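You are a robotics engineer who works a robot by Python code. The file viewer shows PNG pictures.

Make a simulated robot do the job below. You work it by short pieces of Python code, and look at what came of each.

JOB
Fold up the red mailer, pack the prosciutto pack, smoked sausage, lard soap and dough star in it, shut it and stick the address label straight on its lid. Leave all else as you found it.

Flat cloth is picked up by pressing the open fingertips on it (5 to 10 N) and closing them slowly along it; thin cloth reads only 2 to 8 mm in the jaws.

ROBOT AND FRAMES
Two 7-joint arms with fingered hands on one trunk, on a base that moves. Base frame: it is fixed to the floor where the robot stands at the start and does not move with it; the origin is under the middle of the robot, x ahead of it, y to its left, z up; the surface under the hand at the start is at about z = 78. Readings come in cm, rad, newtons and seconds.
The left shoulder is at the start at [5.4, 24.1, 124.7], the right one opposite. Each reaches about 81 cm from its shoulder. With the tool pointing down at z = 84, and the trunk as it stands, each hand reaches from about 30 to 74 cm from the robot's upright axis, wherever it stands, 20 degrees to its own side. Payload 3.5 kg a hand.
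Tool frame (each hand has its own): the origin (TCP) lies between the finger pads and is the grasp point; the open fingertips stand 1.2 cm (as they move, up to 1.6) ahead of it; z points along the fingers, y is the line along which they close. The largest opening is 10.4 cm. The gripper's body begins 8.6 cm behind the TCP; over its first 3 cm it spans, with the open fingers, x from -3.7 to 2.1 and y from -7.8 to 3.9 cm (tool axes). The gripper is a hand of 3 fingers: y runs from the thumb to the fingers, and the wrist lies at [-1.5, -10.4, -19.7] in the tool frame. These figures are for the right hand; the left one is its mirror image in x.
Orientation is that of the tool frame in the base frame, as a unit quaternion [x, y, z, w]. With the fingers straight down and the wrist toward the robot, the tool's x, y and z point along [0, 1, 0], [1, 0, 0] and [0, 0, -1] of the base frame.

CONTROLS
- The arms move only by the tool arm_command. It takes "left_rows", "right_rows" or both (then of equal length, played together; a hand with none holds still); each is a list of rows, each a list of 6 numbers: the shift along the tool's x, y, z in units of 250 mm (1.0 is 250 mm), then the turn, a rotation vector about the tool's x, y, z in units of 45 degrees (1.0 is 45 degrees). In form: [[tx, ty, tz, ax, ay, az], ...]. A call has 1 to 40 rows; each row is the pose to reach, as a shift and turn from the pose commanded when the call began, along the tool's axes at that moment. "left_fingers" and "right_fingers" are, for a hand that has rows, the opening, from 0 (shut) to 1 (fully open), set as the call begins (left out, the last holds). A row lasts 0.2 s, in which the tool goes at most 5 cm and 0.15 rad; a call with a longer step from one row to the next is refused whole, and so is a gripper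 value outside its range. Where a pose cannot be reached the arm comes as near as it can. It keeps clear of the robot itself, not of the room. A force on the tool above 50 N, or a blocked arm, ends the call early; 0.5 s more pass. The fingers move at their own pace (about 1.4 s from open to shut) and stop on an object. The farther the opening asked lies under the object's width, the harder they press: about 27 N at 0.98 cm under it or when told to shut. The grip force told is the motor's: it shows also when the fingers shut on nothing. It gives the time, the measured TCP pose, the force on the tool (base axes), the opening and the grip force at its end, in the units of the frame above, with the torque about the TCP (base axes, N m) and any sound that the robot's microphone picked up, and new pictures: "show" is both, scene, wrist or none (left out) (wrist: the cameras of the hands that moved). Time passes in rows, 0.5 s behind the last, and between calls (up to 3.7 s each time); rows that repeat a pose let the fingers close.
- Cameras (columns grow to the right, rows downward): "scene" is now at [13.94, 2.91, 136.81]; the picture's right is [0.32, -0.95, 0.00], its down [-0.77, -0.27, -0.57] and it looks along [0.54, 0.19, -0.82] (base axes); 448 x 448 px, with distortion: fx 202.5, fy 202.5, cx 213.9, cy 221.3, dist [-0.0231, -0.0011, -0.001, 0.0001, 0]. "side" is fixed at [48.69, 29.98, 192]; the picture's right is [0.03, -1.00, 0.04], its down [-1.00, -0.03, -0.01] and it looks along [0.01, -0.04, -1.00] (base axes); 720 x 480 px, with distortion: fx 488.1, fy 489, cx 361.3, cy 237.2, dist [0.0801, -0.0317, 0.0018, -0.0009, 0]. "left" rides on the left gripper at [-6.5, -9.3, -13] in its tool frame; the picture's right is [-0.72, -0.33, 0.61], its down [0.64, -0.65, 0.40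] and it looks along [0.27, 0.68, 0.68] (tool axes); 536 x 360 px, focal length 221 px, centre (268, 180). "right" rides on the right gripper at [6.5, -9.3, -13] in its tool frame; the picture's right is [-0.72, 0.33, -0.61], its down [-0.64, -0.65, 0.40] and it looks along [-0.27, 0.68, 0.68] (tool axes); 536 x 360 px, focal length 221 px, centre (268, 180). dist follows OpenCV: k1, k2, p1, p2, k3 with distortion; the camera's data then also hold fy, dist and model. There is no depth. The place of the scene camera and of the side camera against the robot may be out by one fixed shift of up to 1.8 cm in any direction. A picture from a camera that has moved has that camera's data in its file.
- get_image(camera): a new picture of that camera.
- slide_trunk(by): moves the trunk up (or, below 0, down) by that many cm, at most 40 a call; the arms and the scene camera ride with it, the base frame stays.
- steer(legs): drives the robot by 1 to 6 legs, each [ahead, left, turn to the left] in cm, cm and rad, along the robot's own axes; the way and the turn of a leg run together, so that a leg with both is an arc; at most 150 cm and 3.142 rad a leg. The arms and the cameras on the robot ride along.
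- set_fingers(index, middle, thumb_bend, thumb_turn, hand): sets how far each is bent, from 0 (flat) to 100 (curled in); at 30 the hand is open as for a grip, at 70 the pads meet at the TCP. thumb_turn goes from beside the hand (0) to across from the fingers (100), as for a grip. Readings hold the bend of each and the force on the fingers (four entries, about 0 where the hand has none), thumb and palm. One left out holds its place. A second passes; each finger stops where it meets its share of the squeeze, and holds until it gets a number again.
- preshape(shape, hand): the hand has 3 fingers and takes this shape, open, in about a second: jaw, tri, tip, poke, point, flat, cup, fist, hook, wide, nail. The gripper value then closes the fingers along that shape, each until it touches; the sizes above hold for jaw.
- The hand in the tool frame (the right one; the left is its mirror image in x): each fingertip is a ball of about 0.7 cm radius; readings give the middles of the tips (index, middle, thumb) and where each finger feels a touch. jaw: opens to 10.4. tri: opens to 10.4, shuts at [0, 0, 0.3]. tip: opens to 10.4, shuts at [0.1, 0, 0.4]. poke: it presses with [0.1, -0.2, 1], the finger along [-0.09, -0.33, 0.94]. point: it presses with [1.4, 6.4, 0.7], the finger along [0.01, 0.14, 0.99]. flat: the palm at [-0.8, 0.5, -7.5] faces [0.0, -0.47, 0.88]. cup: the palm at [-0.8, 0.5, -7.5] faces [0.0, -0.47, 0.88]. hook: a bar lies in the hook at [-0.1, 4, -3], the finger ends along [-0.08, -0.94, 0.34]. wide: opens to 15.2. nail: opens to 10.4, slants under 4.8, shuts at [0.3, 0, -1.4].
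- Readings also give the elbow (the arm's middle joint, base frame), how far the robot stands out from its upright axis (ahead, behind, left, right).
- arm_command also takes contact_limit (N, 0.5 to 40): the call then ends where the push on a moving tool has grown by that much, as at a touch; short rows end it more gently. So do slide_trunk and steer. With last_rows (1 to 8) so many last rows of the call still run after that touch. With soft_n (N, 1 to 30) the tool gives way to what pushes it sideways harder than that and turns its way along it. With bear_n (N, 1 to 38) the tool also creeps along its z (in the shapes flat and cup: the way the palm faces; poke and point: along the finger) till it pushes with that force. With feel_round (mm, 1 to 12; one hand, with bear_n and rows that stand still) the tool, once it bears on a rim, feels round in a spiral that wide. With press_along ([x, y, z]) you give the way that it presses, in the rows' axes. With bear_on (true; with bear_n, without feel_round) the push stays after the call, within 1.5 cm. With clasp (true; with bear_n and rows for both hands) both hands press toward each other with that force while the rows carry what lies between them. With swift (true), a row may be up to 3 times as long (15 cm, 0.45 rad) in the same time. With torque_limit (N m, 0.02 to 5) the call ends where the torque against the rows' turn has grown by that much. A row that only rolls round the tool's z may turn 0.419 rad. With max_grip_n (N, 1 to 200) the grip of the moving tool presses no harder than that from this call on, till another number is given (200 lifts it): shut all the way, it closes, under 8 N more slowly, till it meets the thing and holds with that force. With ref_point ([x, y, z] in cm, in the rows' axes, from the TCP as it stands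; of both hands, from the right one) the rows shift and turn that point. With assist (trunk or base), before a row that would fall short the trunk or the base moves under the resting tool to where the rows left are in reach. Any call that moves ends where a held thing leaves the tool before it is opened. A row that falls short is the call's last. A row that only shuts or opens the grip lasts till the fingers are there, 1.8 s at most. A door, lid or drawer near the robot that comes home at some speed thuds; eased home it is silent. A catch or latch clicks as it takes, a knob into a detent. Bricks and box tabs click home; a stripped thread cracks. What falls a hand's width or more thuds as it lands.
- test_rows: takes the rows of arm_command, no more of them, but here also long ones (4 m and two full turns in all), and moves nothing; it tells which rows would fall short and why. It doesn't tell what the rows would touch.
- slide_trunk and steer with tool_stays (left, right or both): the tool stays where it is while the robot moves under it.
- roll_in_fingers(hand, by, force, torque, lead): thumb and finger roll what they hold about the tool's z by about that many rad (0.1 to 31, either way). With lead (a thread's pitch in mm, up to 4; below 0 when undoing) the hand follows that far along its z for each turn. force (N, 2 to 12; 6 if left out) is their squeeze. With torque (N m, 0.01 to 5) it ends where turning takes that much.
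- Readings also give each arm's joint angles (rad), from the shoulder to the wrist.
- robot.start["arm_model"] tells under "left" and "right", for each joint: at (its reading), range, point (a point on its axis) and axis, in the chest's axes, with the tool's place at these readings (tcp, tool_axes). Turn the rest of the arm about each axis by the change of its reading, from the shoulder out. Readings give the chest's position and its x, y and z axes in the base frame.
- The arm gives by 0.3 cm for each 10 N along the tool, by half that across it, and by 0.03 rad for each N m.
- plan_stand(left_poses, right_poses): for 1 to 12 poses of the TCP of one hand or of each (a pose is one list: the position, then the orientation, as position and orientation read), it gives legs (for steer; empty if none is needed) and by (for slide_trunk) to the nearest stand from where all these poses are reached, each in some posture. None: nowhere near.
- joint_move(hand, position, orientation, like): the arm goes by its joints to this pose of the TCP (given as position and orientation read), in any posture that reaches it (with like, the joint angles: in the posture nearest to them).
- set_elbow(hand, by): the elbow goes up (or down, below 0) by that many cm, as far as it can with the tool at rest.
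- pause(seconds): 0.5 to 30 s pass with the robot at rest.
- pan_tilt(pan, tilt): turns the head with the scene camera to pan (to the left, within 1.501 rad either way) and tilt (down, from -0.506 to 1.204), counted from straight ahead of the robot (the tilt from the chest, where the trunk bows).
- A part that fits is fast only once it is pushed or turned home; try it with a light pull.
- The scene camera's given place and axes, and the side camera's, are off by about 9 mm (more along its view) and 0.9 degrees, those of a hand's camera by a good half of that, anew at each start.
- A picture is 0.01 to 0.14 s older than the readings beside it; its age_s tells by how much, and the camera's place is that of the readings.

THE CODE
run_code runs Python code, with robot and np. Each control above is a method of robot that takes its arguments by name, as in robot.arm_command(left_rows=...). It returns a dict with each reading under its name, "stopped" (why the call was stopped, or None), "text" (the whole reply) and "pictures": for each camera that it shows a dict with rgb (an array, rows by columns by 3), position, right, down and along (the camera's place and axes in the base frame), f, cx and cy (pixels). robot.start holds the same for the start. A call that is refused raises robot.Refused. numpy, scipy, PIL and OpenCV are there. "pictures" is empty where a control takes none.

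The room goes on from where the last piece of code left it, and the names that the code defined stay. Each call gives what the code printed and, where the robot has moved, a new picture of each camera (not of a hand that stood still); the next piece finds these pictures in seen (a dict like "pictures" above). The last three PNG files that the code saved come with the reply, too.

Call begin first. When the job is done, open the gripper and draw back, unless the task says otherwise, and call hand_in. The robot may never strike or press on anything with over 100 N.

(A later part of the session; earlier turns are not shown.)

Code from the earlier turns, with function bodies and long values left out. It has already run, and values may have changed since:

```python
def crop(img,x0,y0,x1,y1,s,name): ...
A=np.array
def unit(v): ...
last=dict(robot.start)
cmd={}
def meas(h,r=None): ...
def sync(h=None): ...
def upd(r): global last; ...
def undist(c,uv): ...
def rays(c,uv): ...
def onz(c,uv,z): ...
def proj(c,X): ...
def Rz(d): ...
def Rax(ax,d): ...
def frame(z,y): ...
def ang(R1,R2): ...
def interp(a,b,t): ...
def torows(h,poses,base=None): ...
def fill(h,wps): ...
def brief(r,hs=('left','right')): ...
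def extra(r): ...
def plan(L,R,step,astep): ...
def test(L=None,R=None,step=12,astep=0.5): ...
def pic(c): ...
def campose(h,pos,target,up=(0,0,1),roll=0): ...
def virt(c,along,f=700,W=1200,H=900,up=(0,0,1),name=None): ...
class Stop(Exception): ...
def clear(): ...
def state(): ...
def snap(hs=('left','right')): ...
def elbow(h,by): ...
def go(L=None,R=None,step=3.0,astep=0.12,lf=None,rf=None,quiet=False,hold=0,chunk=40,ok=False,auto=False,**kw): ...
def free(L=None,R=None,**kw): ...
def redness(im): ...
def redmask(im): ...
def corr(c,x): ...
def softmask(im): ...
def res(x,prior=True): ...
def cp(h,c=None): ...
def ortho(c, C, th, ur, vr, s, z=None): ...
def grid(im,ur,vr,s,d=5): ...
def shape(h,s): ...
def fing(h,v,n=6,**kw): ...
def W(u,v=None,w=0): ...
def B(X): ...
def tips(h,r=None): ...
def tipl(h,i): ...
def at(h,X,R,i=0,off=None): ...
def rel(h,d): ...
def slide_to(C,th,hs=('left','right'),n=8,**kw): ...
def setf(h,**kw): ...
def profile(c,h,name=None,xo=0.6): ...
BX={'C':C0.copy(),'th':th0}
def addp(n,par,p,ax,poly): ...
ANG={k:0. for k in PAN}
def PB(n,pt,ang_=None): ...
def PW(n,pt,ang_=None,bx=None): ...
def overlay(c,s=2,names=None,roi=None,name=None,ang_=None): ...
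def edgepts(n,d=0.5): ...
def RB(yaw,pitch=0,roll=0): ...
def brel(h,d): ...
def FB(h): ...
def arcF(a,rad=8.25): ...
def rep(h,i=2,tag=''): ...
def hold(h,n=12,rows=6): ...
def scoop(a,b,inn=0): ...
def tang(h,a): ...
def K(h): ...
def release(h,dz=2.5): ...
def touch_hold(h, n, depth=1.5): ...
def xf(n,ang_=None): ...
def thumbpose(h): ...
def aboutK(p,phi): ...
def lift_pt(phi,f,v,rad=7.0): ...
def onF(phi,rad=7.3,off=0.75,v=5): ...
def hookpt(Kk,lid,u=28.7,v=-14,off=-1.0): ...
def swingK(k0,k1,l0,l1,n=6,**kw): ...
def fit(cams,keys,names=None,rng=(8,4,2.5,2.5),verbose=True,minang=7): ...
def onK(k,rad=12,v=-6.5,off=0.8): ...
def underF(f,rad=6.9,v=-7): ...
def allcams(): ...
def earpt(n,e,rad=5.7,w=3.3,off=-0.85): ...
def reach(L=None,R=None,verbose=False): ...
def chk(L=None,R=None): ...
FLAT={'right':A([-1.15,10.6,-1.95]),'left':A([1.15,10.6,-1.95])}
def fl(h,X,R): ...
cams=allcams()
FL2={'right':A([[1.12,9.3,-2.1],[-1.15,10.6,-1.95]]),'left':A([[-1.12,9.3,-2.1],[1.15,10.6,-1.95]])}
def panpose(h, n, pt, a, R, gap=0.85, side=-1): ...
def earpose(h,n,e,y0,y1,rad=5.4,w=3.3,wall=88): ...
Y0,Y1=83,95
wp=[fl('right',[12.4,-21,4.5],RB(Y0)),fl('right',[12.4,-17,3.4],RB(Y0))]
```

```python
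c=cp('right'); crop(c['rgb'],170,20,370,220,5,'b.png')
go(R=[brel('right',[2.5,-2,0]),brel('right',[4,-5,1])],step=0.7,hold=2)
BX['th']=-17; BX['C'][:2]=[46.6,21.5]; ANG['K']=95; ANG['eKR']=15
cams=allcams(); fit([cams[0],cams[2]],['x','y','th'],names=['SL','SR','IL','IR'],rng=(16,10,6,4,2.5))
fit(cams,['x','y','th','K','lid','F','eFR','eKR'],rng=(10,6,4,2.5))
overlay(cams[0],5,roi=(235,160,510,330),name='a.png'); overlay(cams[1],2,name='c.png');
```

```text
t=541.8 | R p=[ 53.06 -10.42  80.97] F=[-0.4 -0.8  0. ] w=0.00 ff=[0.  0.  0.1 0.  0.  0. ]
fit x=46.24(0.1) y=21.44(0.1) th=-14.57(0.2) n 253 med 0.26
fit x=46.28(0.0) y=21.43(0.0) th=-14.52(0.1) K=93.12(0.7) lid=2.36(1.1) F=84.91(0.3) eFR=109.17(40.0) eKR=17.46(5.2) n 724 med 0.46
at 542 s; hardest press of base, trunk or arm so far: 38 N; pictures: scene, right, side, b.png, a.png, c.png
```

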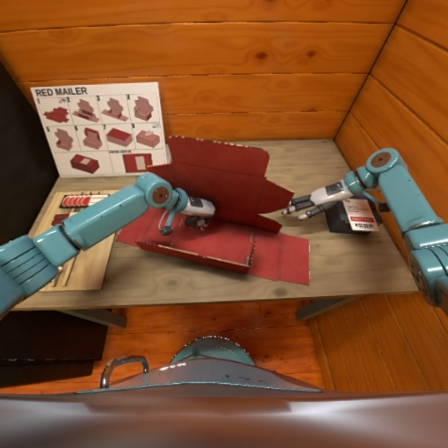

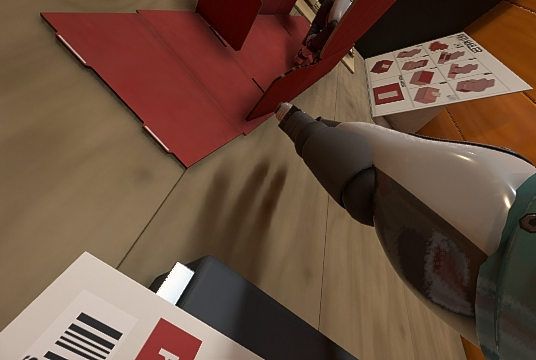

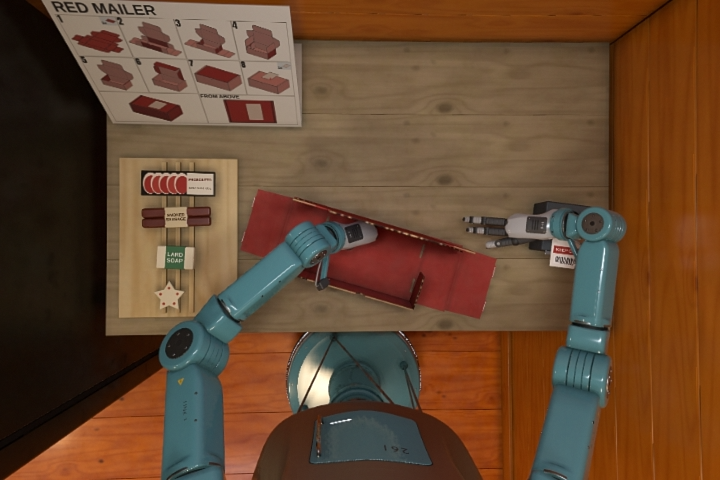

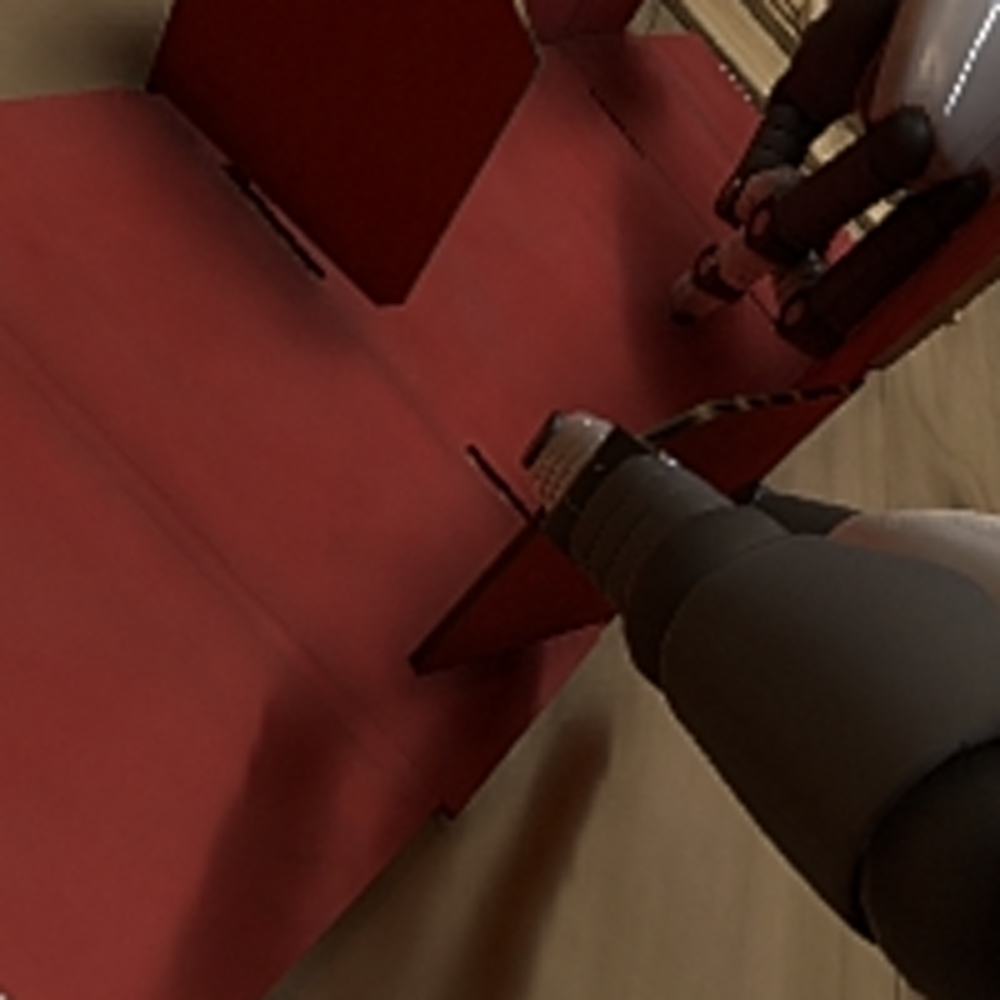

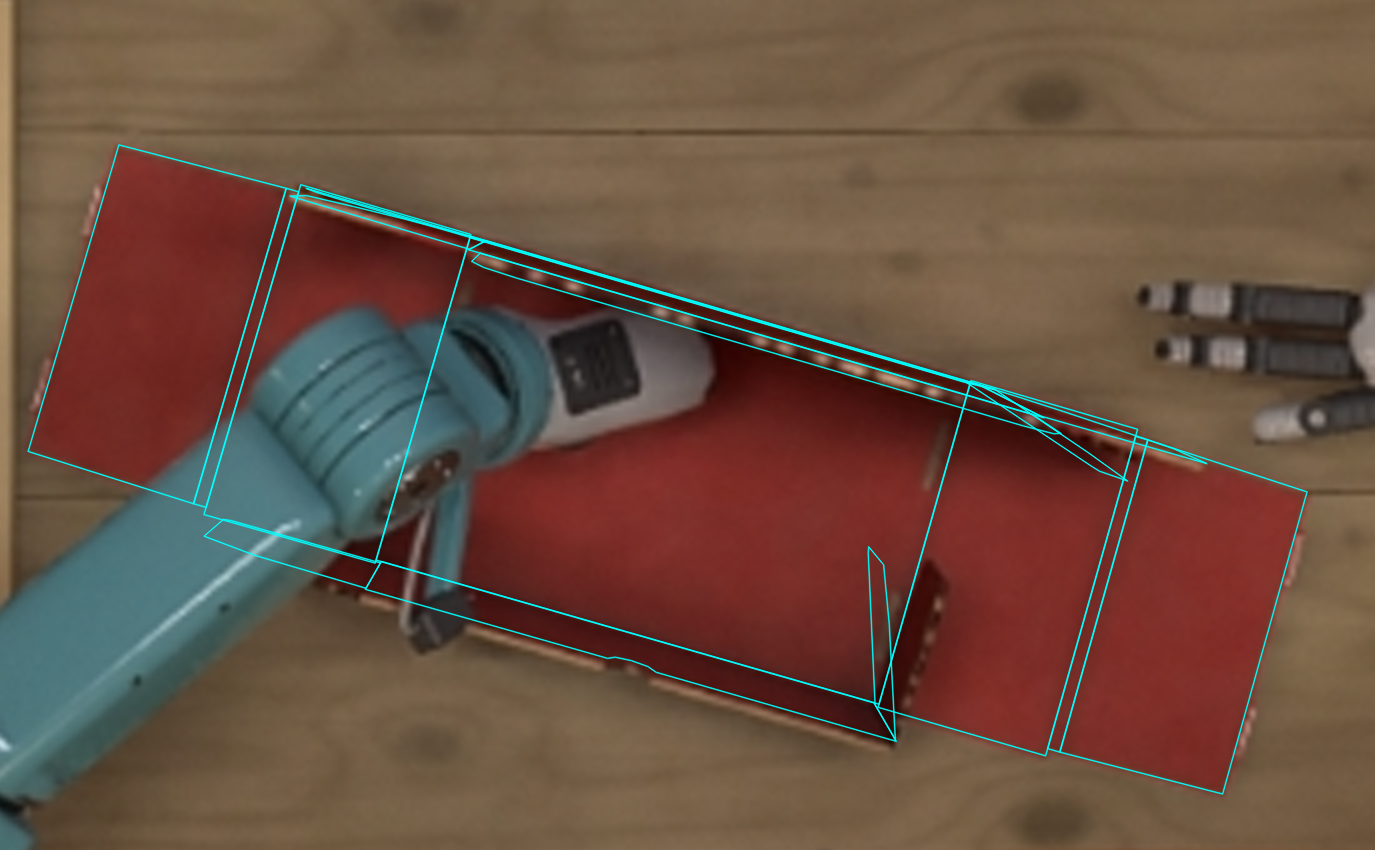

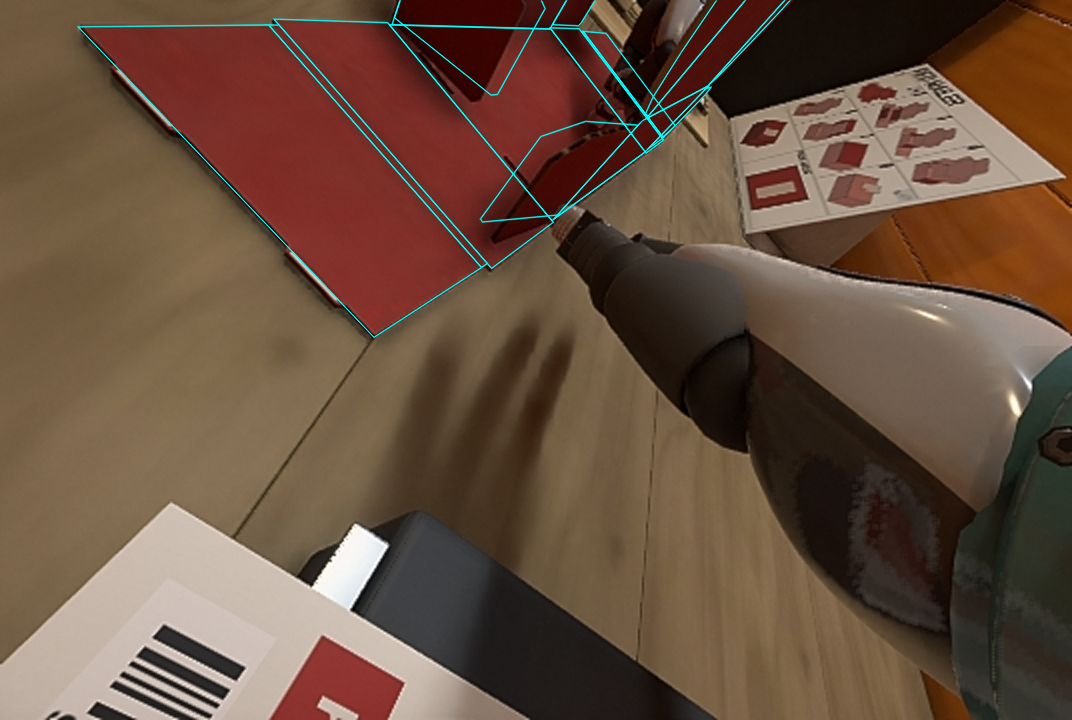

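```python
ANG['eFR']=87; ANG['eKR']=8
release('left',2.5)
RL=RB(-45,5)
go(L=[at('left',W(1.5,0,2),cmd['left'][1]),at('left',W(2,-2,1.6),RL)],step=1,quiet=True)
for u in (3.5,4.3,4.9):
    go(L=[at('left',W(u,-2,1.3),RL)],step=0.4,hold=2,quiet=True)
    fit([cp('scene'),cp('right')],['K'],names=['lid','T','DL','DR'],rng=(10,6,4,2.5)); print(u,last['left_finger forces'],FB('left'))
    if ANG['K']<84: break
```

```text
t=543.1 | L p=[50.55 24.13 80.64] F=[-0.1  0.2 -0.1] w=0.01 ff=[0.  0.  0.  0.  0.1 0. ] ERR 1.20/0.023
fit K=92.62(0.2) n 104 med 0.26
3.5 [0.0, 0.0, 0.0, 0.0, 0.0, 0.0] [-0.03 -0.12 -0.17]
fit K=86.63(0.3) n 98 med 0.37
4.3 [0.0, 0.3, 0.0, 0.0, 0.1, 0.0] [-0.69 -0.24 -0.16]
fit K=83.97(0.3) n 94 med 0.43
4.9 [0.0, 0.3, 0.1, 0.0, 0.0, 0.0] [-0.79  0.07 -0.36]
at 548 s; hardest press of base, trunk or arm so far: 38 N; pictures: scene, left, side
```

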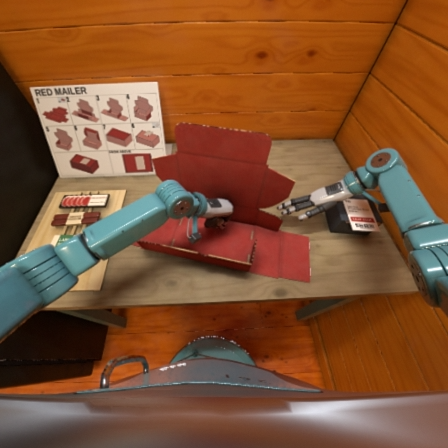

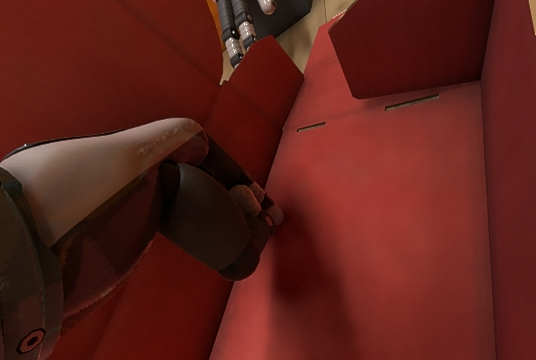

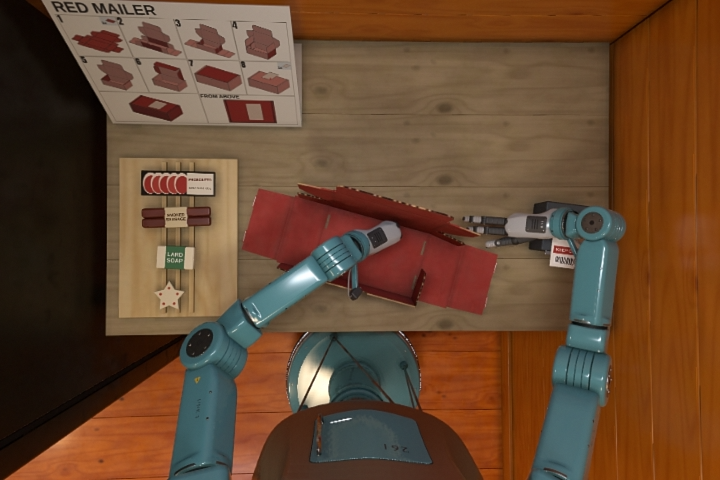

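```python
touch_hold('left',18)
cams=allcams(); fit([cams[0],cams[2]],['x','y','th'],names=['SL','SR','IL','IR'],rng=(10,6,4,2.5))
fit(cams,['x','y','th','K','lid'],rng=(10,6,4,2.5)); print(B(tips('left')[0]))
Y0,Y1=92,98
kw=dict(w=2.3,wall=ANG['K'])
wp=[fl('right',[12.6,-21,3.5],RB(Y0)),fl('right',[12.6,-17,2.5],RB(Y0))]
chk(R=wp+[earpose('right','eKR',e,Y0,Y1,**kw) for e in (0,30,60,90,128)])
go(R=wp,step=1,hold=1,contact_limit=3); rep('right',1)
def foldear(h,n,Y0,Y1,e0,e1,de=16,fmax=3.0,**kw):
    es=np.r_[np.arange(e0,e1,de),e1]
    for a,b in zip(es[:-1],es[1:]):
        free(**{K(h):[earpose(h,n,e,Y0,Y1,**kw) for e in np.linspace(a,b,3)[1:]]},step=0.6,astep=0.06,hold=1,quiet=True,chunk=40)
        print(b,last[h+'_finger forces'][:2],last[h+'_finger forces'][4],end=' | ')
        if max(last[h+'_finger forces'])>fmax: print('JAM'); return False
    print(); return True
if not last['stopped']:
    okk=foldear('right','eKR',Y0,Y1,-6,128,**kw)
    if okk: upd(robot.pause(seconds=4)); rep('right',1)
```

```text
t=550.5 | L p=[50.77 18.16 79.25] F=[-1.8  2.2 18.3] w=0.01 ff=[18.6  0.   0.   0.   0.1  0. ] ERR 0.74/0.014
fit x=46.82(0.1) y=21.12(0.1) th=-13.65(0.2) n 216 med 0.25
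fit x=46.88(0.1) y=21.18(0.0) th=-13.48(0.1) K=84.86(1.0) lid=-1.08(1.3) n 704 med 0.46
[ 4.05 -2.    0.62]
t=554.0 | R p=[51.87 -8.43 79.06] F=[ 0.  -0.1 -0.5] w=0.00 ff=[0.1 0.1 0.  0.1 0.  0. ]
 [ 12.43 -16.98   2.68] F [-0.06 -0.04  0.01] other [-0.98 -0.18 13.99] None [0.1, 0.1, 0.0, 0.1, 0.0, 0.0]
10 [0.4, 0.1] 0.0 | 26 [1.1, 0.0] 0.0 | 42 [0.8, 0.1] 0.1 | 58 [0.2, 1.0] 0.1 | 74 [0.0, 1.2] 0.0 | 90 [0.0, 0.8] 0.1 | 106 [0.1, 0.9] 0.0 | 122 [0.0, 0.9] 0.0 | 128 [0.0, 1.0] 0.0 | 
 [ 3.42 -9.61  2.62] F [-0.47 -0.65  0.27] other [-0.05 -0.41 18.72] [None, [-1.53, 11.38, -1.76], None] [0.0, 0.8, 0.0, 0.0, 0.1, 0.0]
at 573 s; hardest press of base, trunk or arm so far: 38 N; pictures: scene, right, left, side
```

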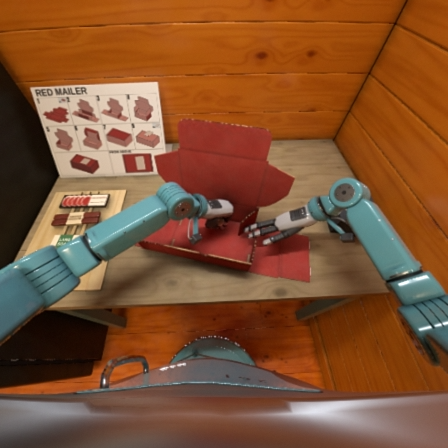

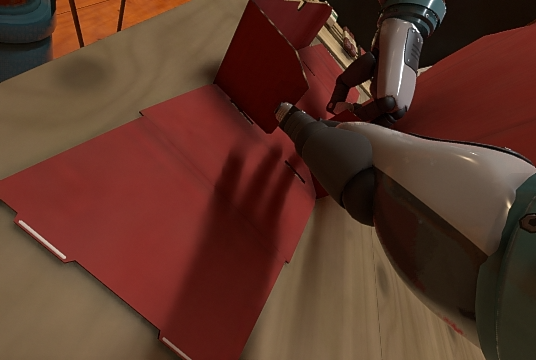

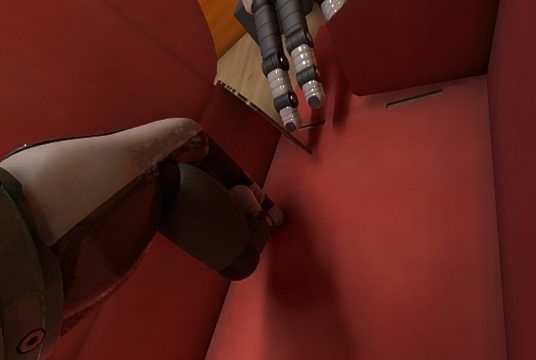

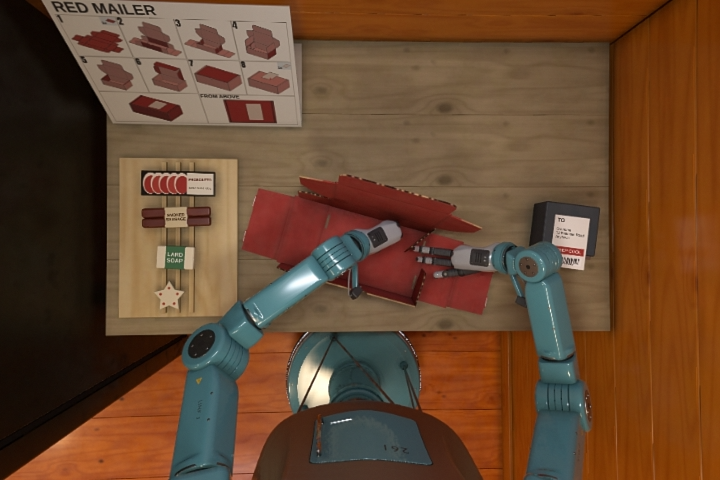

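```python
Y0=Y1=98
wp=[fl('right',[2.6,-15,2.8],RB(98)),earpose('right','eFR',70,Y0,Y1,w=2.8,wall=86)]
chk(R=wp+[earpose('right','eFR',e,Y0,Y1,w=2.8,wall=86) for e in (90,128)])
free(R=wp,step=1.2,quiet=True)
okk=foldear('right','eFR',Y0,Y1,70,128,w=2.8,wall=86)
if okk: upd(robot.pause(seconds=4))
free(R=[fl('right',[-2,-16,3],RB(95)),fl('right',[-1,-20,8],RB(85))],step=1.5)
upd(robot.pause(seconds=2))
ANG['eFR']=95; ANG['eKR']=95
cams=allcams()
overlay(cams[0],5,roi=(235,160,510,330),name='a.png'); overlay(cams[3],2,name='b.png');overlay(cams[1],2,name='c.png');
```

```text
86 [0.1, 0.0] 0.1 | 102 [0.1, 0.5] 0.1 | 118 [0.0, 0.5] 0.0 | 128 [1.3, 0.0] 0.0 | 
t=589.7 | R p=[36.61 -7.6  84.42] F=[ 0.3 -0.4  0.6] w=0.00 ff=[0.  0.  0.  0.  0.1 0. ]
right elbow [8.36, -18.83, 96.53] [23.38 10.62] None
at 593 s; hardest press of base, trunk or arm so far: 38 N; pictures: scene, right, side, a.png, b.png, c.png
```

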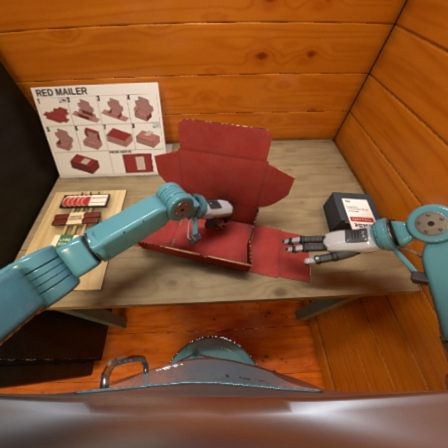

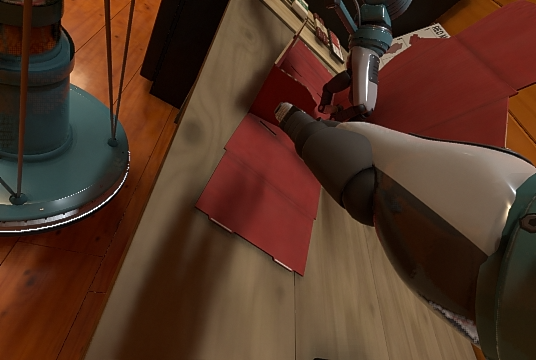

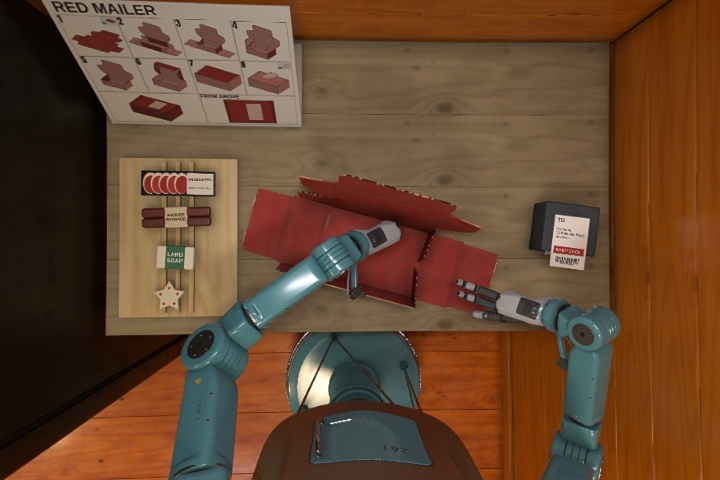

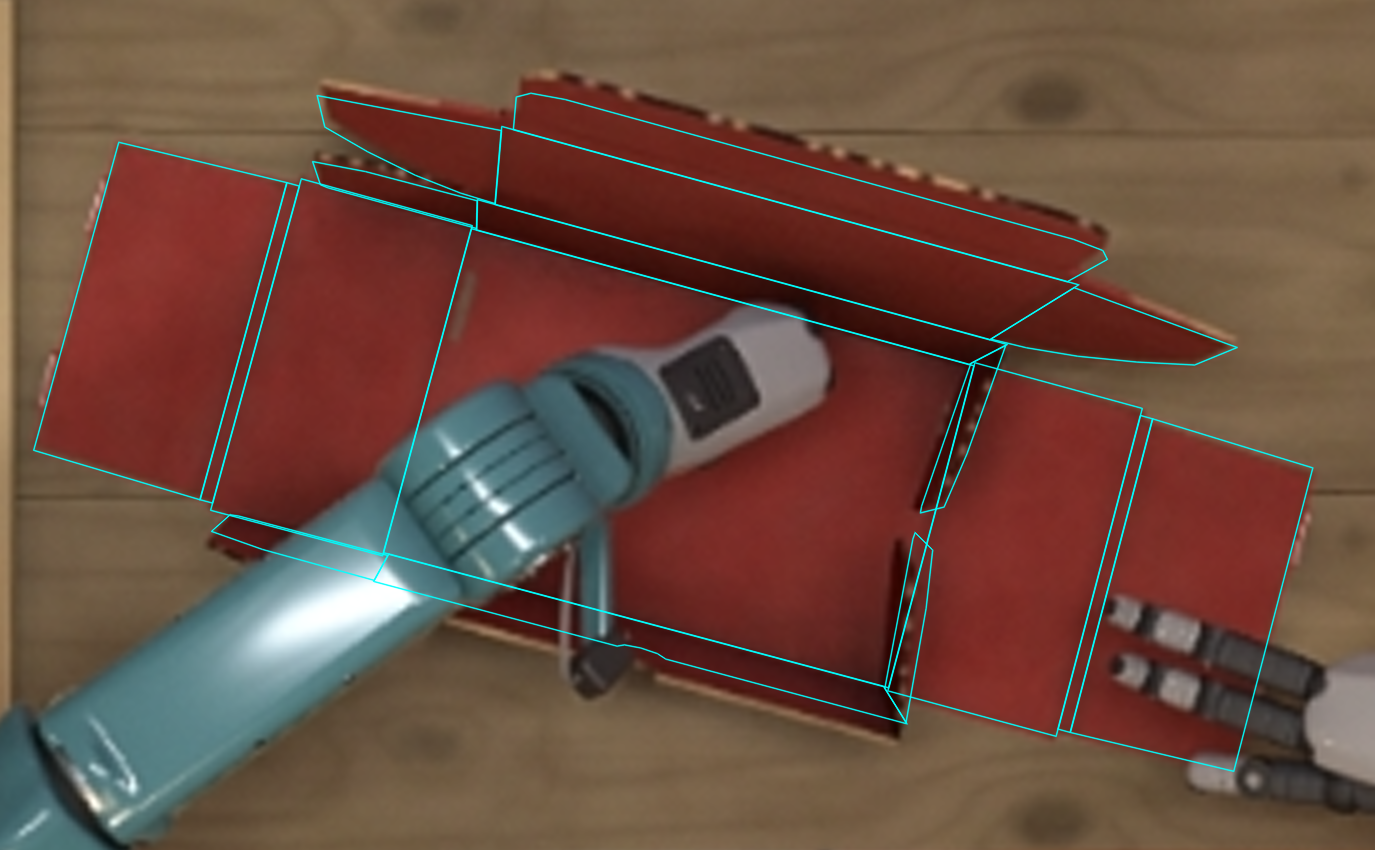

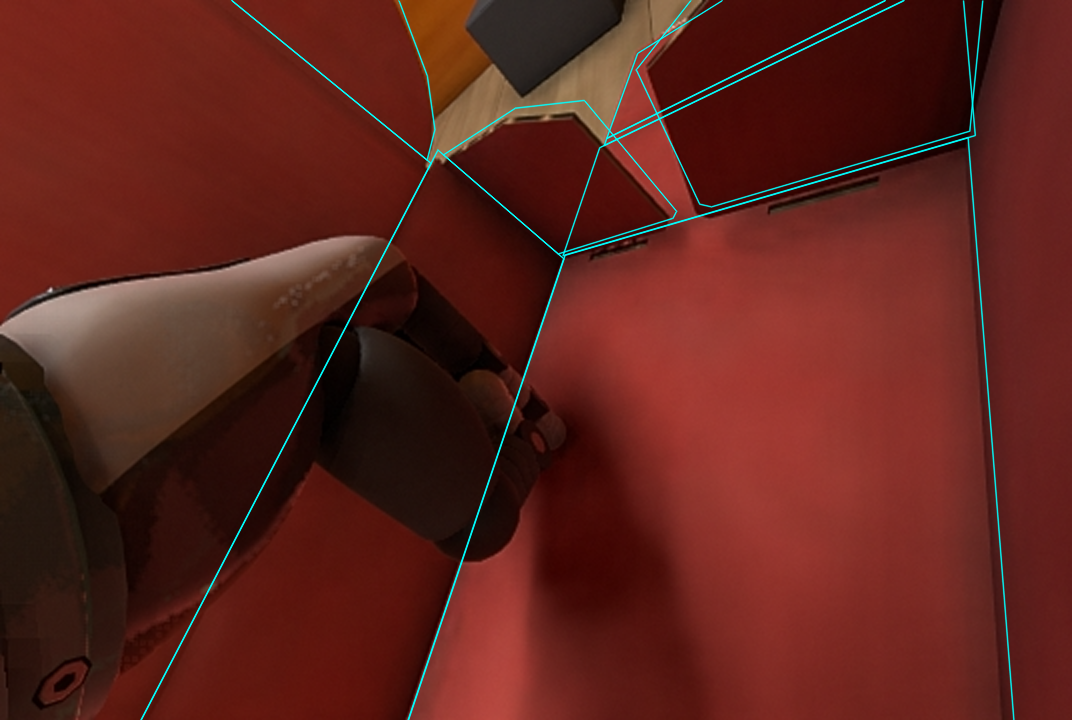

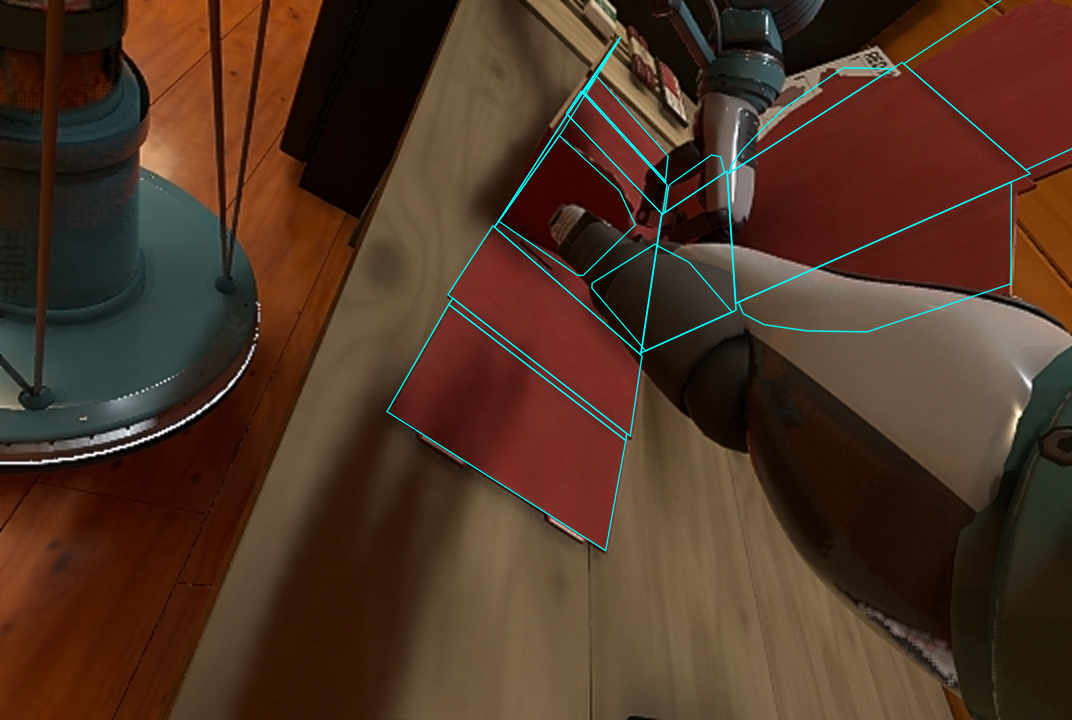

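```python
ANG['eFR']=101; ANG['eKR']=97; ANG['F']=80
release('left',2); 
free(L=[at('left',W(2,0,11),cmd['left'][1]),at('left',W(-2,20,16),RB(-55))],R=[(W(-9,-22,16),RB(60))])
shape('right','jaw'); fing('right',0.35,n=6)
cams=allcams(); fit([cams[0],cams[2]],['x','y','th','K','lid','F'],rng=(10,6,4,2.5))
g=PB('F',[-7.85-5.5,-3.2,-0.12]); RG=RB(0,0)
chk(R=[(W(g+[0,0,7]),RG),(W(g),RG)])
free(R=[(W(g+[0,0,7]),RG)]); state()
go(R=[(W(g),RG)],step=1)
fing('right',0,n=6,max_grip_n=20)
```

```text
t=593.8 | L p=[50.53 18.48 80.27] F=[-0.6  0.2 -0.4] w=0.01 ff=[0.1 0.  0.1 0.  0.1 0. ] ERR 1.06/0.015
t=596.3 | L p=[49.   20.76 89.58] F=[-0.9  0.1 -0.3] w=0.01 ff=[0.1 0.  0.  0.1 0.1 0. ] ERR 3.04/0.025 | R p=[33.64  0.71 93.31] F=[-0.2  0.3  0. ] w=0.00 ff=[0.  0.1 0.  0.1 0.1 0.1] ERR 1.68/0.052
   > right hand out of reach, approached as far as the arm can: row 2 (row 2: joint 4 at its end (1 is at the shoulder); short by 1.7 cm and 0.052 rad)
Traceback (most recent call last):
  File "code65", line 4, in <module>
    free(L=[at('left',W(2,0,11),cmd['left'][1]),at('left',W(-2,20,16),RB(-55))],R=[(W(-9,-22,16),RB(60))])
    ~~~~^^^^^^^^^^^^^^^^^^^^^^^^^^^^^^^^^^^^^^^^^^^^^^^^^^^^^^^^^^^^^^^^^^^^^^^^^^^^^^^^^^^^^^^^^^^^^^^^^^
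  File "code11", line 36, in free
    return go(L=L,R=R,**kw)
  File "code11", line 26, in go
    if bad and not ok: raise Stop('fell short')
                       ^^^^^^^^^^^^^^^^^^^^^^^^
Stop: fell short
at 596 s; hardest press of base, trunk or arm so far: 38 N; pictures: scene, right, left, side
```

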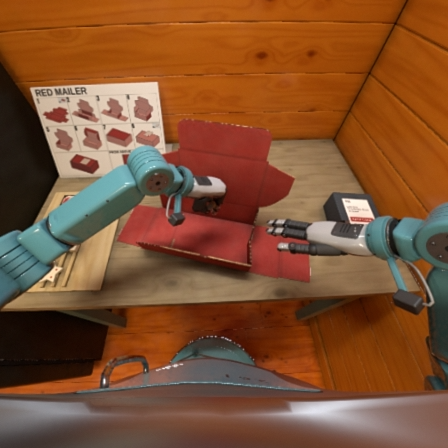

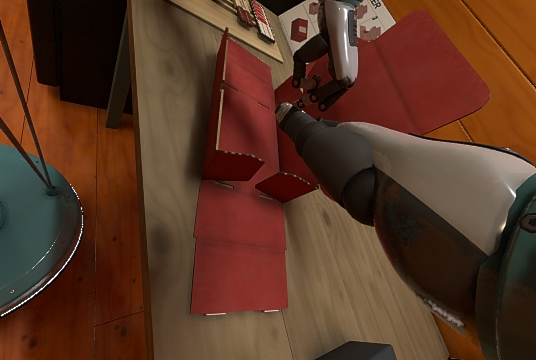

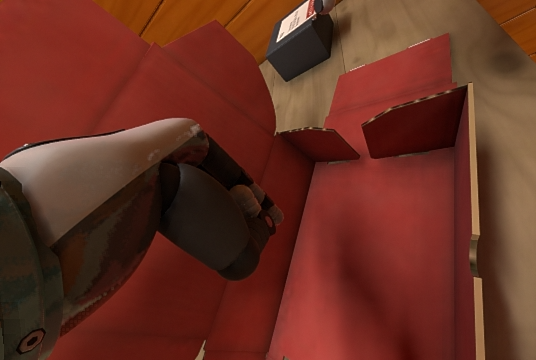

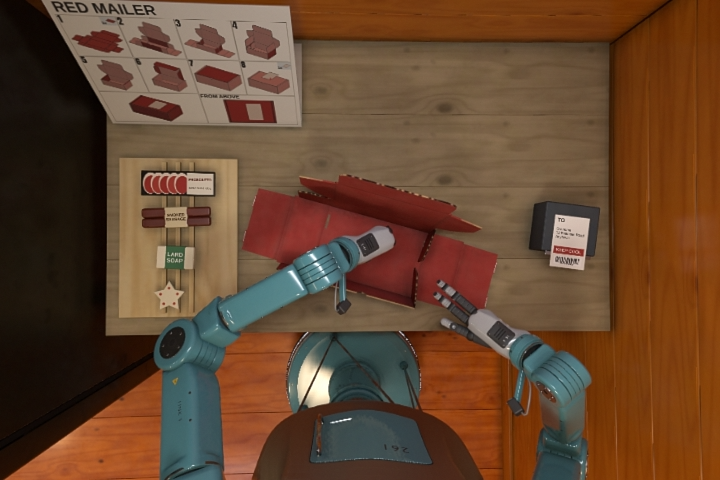

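```python
sync()
free(L=[at('left',W(-2,20,16),RB(-55))],R=[(W(-5,-16,15),RB(55))])
shape('right','jaw'); fing('right',0.35,n=6)
cams=allcams(); fit([cams[0],cams[2]],['x','y','th','K','lid','F'],rng=(10,6,4,2.5))
g=PB('F',[-7.85-5.5,-3.2,-0.12]); RG=RB(0,0)
chk(R=[(W(g+[0,0,7]),RG),(W(g),RG)])
free(R=[(W(g+[0,0,7]),RG)]); state()
go(R=[(W(g),RG)],step=1)
fing('right',0,n=6,max_grip_n=20)
```

```text
t=599.4 | L p=[49.73 41.37 94.56] F=[ 0.5 -1.2 -0.9] w=0.01 ff=[0.  0.1 0.  0.1 0.1 0. ] | R p=[37.95  7.   93.31] F=[ 0.   0.2 -0.8] w=0.00 ff=[0.  0.1 0.1 0.  0.  0. ] ERR 0.40/0.010
right jaw bend [30.0, 28.0, 32.0, 89.0] tips [[0.6, 5.95, 0.15], [-1.11, 6.3, 0.32], [1.04, -5.11, 0.43]] w 9.72
right 0.35 bend [56.0, 56.0, 57.0, 100.0] tips [[0.63, 2.53, 0.41], [-1.07, 2.52, 0.27], [0.0, -2.59, 0.26]] w 3.63 g 0.1 F [-0.6, 0.0, 0.0] ff [0.0, 0.0, 0.0, 0.1, 0.0, 0.1]
fit x=46.78(0.1) y=21.18(0.1) th=-13.71(0.1) K=82.88(1.0) lid=-0.14(1.3) F=81.21(0.7) n 625 med 0.31
t=608.5 | R p=[37.13 20.22 90.85] F=[-0.5  0.3 -0.5] w=3.63 ff=[0.  0.  0.  0.1 0.  0. ] ERR 0.36/0.006
left [49.74 41.33 94.56] z [ 0.   -0.01 -1.  ] y [ 0.37 -0.93  0.01] elb [24.58, 66.35, 108.05] q [0.944, 0.813, -0.775, 1.761, 1.431, -1.269, -0.513] poke 0.01
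right [37.13 20.22 90.85] z [-0.01  0.   -1.  ] y [ 0.97 -0.24 -0.01] elb [37.17, -3.44, 118.62] q [1.63, 0.138, -1.937, 2.161, 0.845, -1.744, 2.335] jaw 3.63
clear [ 7.08 25.32] chest [4.98, 22.04, 121.85]
t=610.4 | R p=[37.27 20.21 83.68] F=[ 0.8 -0.7  0.2] w=3.63 ff=[0.  0.1 0.  0.1 0.  0. ]
right 0 bend [71.0, 70.0, 69.0, 100.0] tips [[0.55, 0.63, 0.37], [-1.25, 0.67, 0.37], [0.03, -0.65, 0.21]] w 0.17 g 20.0 F [0.9, 0.9, 0.8] ff [8.7, 7.7, 0.1, 0.1, 16.2, 0.0]
at 614 s; hardest press of base, trunk or arm so far: 38 N; pictures: scene, right, left, side
```

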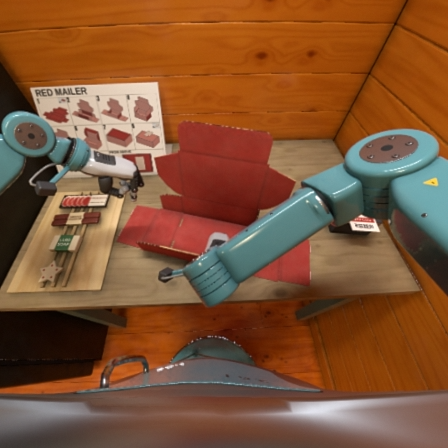

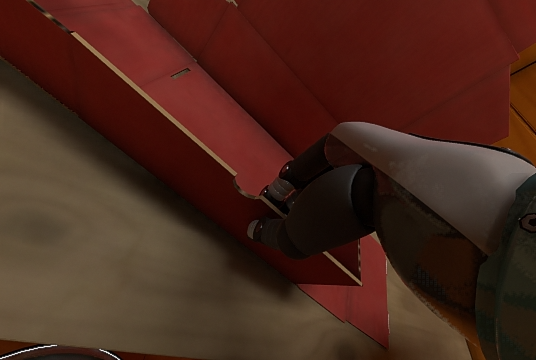

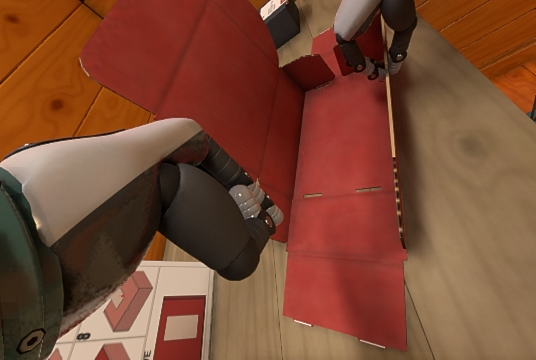

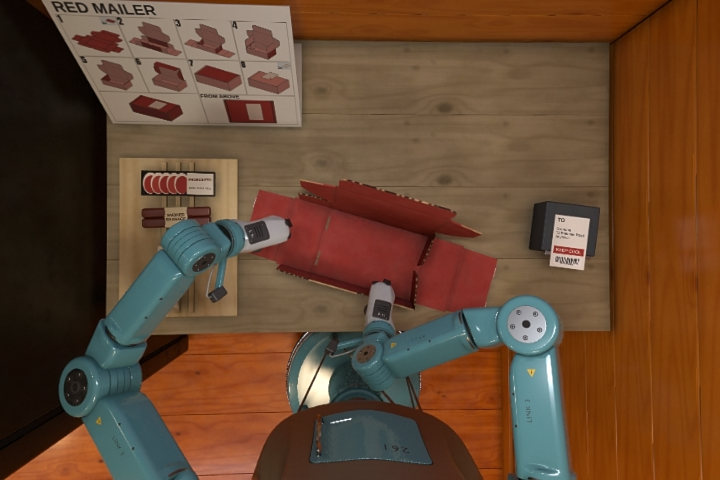

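```python
elbow('left',-5)
go(R=[rel('right',[0,0,0.4])],quiet=True)
slide_to([47,18.8],4,hs=('right',),step=0.6,astep=0.03,hold=1)
go(R=[rel('right',[0,0,-0.4])],hold=2)
ANG['F']=86
cams=allcams(); fit([cams[0],cams[2]],['x','y','th'],names=['SL','SR','IL','IR'],rng=(16,10,6,4,2.5)); fit([cams[0],cams[2]],['x','y','th','K','lid','F'],rng=(10,6,4,2.5))
```

```text
left elbow [24.46, 62.77, 103.4] [10.88 26.12] None
t=618.8 | R p=[38.01 15.06 84.04] F=[ 0.4 -1.1 -0.6] w=0.30 ff=[10.3  6.   0.   0.  16.4  0.1] ERR 0.44/0.004
t=619.5 | R p=[38.14 15.07 83.67] F=[-0.8  0.   0. ] w=0.33 ff=[10.3  5.9  0.   0.  16.4  0. ] ERR 0.31/0.005
fit x=46.31(0.1) y=18.08(0.1) th=-2.02(0.2) n 198 med 0.46
fit x=46.30(0.1) y=18.10(0.1) th=-1.98(0.2) K=84.78(1.0) lid=-0.87(1.4) F=87.32(0.9) n 548 med 0.46
at 620 s; hardest press of base, trunk or arm so far: 38 N; pictures: scene, right, side
```

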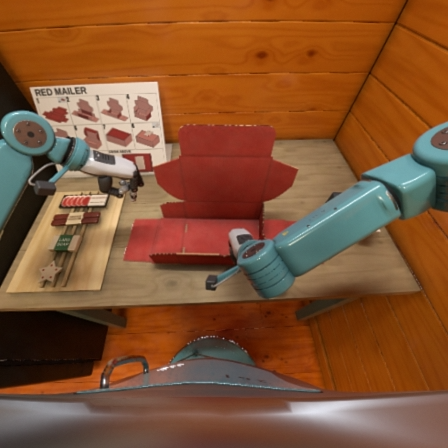

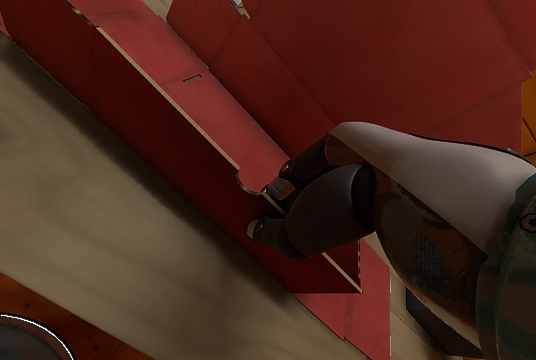

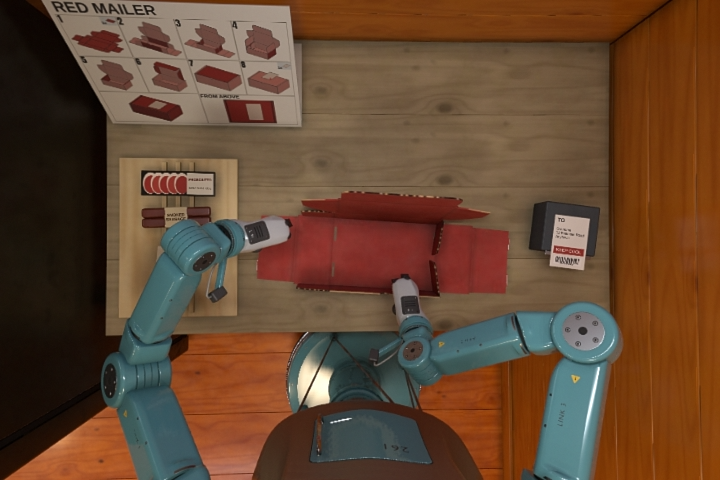

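```python
go(R=[rel('right',[0,0,0.4])],quiet=True)
slide_to([47.3,19.0],3,hs=('right',),step=0.5,astep=0.03,hold=1)
go(R=[rel('right',[0,0,-0.4])],hold=2)
fing('right',0.35,n=6,max_grip_n=200)
free(R=[rel('right',[0,0,7])])
free(R=[(W(-2,-6,14),RB(40,0))])
shape('right','poke'); shape('left','flat'); upd(robot.pause(seconds=1.5))
cams=allcams(); fit([cams[0],cams[2]],['x','y','th'],names=['SL','SR','IL','IR'],rng=(10,6,4,2.5)); fit([cams[0],cams[2]],['x','y','th','K','lid','F'],rng=(10,6,4,2.5)); state()
```

```text
t=621.9 | R p=[39.46 15.28 84.17] F=[-0.2  0.8  0. ] w=0.36 ff=[10.8  6.   0.   0.  16.2  0. ]
t=622.6 | R p=[39.6  15.28 83.77] F=[ 0.4  0.7 -0.1] w=0.36 ff=[10.7  6.2  0.   0.  16.2  0.1]
right 0.35 bend [56.0, 56.0, 57.0, 100.0] tips [[0.63, 2.5, 0.36], [-1.09, 2.55, 0.38], [0.0, -2.61, 0.36]] w 3.45 g 0.0 F [0.1, -0.3, 0.4] ff [0.0, 0.1, 0.1, 0.0, 0.1, 0.1]
t=626.5 | R p=[39.58 15.27 90.82] F=[0.3 0.3 0.2] w=3.45 ff=[0.1 0.  0.  0.1 0.  0. ]
t=629.0 | R p=[45.27 13.01 92.23] F=[ 0.1  0.8 -0.4] w=3.45 ff=[0.1 0.  0.  0.  0.  0. ] ERR 0.38/0.007
right poke bend [69.0, 90.0, 100.0, 93.0] tips [[0.2, 0.36, 0.37], [-1.1, -0.37, -4.18], [1.17, 0.07, -3.69]] w 0.01
left flat bend [2.0, 6.0, 35.0, 21.0] tips [[-0.94, 9.45, -2.09], [1.1, 9.91, -1.17], [-4.47, 5.38, -4.63]] w 0.01
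fit x=47.63(0.1) y=18.37(0.1) th=-0.19(0.2) n 239 med 0.27
fit x=47.62(0.1) y=18.40(0.1) th=-0.14(0.2) K=86.15(1.2) lid=-1.18(1.7) F=87.59(0.8) n 529 med 0.28
left [49.74 41.37 94.54] z [ 0.   -0.01 -1.  ] y [ 0.37 -0.93  0.01] elb [24.02, 62.75, 102.83] q [0.771, 0.625, -0.449, 1.765, 1.255, -1.513, -0.567] flat 0.01
right [45.24 13.01 92.24] z [-0.01 -0.   -1.  ] y [ 0.73  0.68 -0.01] elb [31.95, -18.14, 126.21] q [1.95, 0.649, -2.225, 2.103, 0.829, -0.62, 1.127] poke 0.01
clear [11.08 10.32] chest [5.01, 21.96, 121.74]
at 633 s; hardest press of base, trunk or arm so far: 38 N; pictures: scene, right, side
```

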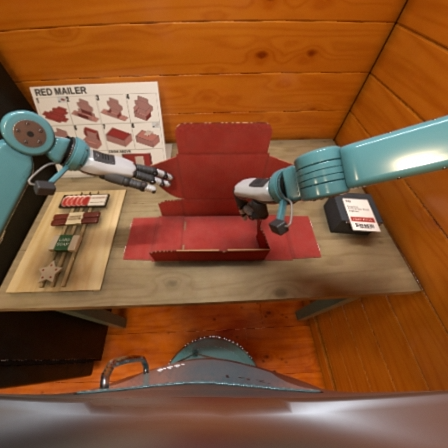

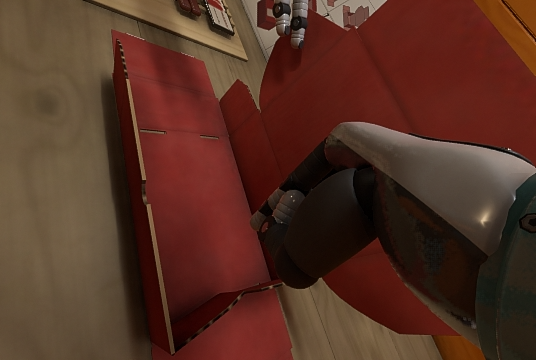

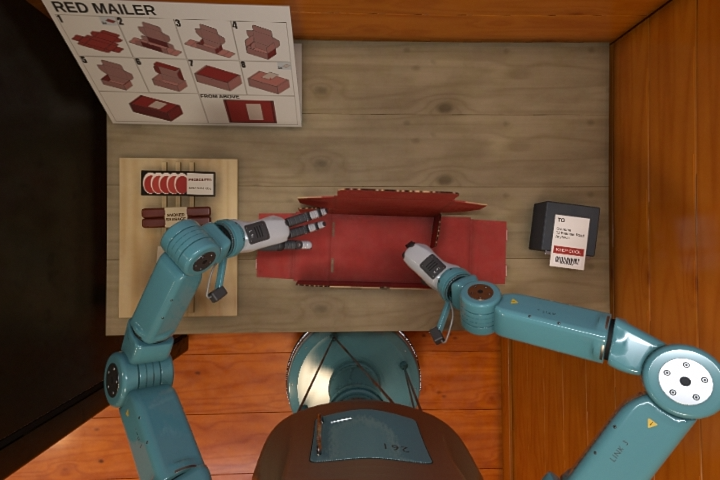

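```python
for i in range(3): elbow('right',-7)
sync()
RR=RB(45,5)
free(R=[at('right',W(2,2,11),RR)],L=[fl('left',[3,22,12],RB(-80))])
go(R=[at('right',W(2,2,1.5),RR),at('right',W(4.0,2,1.2),RR)],step=1,hold=1); touch_hold('right',18)
cams=allcams(); fit([cams[0],cams[2]],['x','y','th','K','lid','F'],rng=(10,6,4,2.5)); print(B(tips('right')[0]))
Y0,Y1=-83,-95
kw=dict(w=2.3,wall=ANG['K'])
wp=[fl('left',[6,22,5],RB(Y0)),fl('left',[12.6,21.5,3.5],RB(Y0)),fl('left',[12.6,17,2.5],RB(Y0))]
print(reach(L=wp+[earpose('left','eKL',e,Y0,Y1,**kw) for e in (0,30,60,90,128)])); state()
```

```text
right elbow [30.63, -20.87, 119.39] [11.08  8.32] None
right elbow [28.67, -21.47, 112.66] [11.08  8.32] None
right elbow [26.28, -19.38, 105.37] [11.08  9.32] None
t=638.4 | L p=[47.65 50.45 88.35] F=[-0.2  0.7 -0.3] w=0.01 ff=[0.1 0.  0.1 0.1 0.1 0. ] | R p=[49.92 20.32 89.64] F=[ 0.   0.3 -0.8] w=0.01 ff=[0.1 0.  0.  0.1 0.  0. ]
t=642.0 | R p=[51.86 20.47 79.69] F=[-0.4  0.   1. ] w=0.01 ff=[0.1 0.1 0.  0.  0.  0. ]
t=644.6 | R p=[52.2  20.48 79.36] F=[-0.8 -2.7 18.4] w=0.01 ff=[18.7  0.   0.   0.1  0.   0. ] ERR 0.64/0.018
fit x=47.65(0.1) y=18.42(0.1) th=-0.12(0.1) K=84.41(1.0) lid=-1.52(1.3) F=87.45(0.8) n 591 med 0.26
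[4.3  2.15 0.8 ]
True
left [47.55 50.26 88.39] z [ 0.  0. -1.] y [ 0.17 -0.98 -0.  ] elb [20.0, 66.28, 103.09] q [0.639, 0.766, -0.372, 1.583, 1.442, -1.515, -1.059] flat 0.01
right [52.2  20.48 79.36] z [ 0.07  0.08 -0.99] y [0.7 0.7 0.1] elb [26.8, -11.35, 100.33] q [0.836, 0.391, -1.134, 1.527, 0.639, -0.819, 0.243] poke 0.01
clear [ 7.88 17.62] chest [4.93, 22.08, 121.36]
at 645 s; hardest press of base, trunk or arm so far: 38 N; pictures: scene, right, left, side
```

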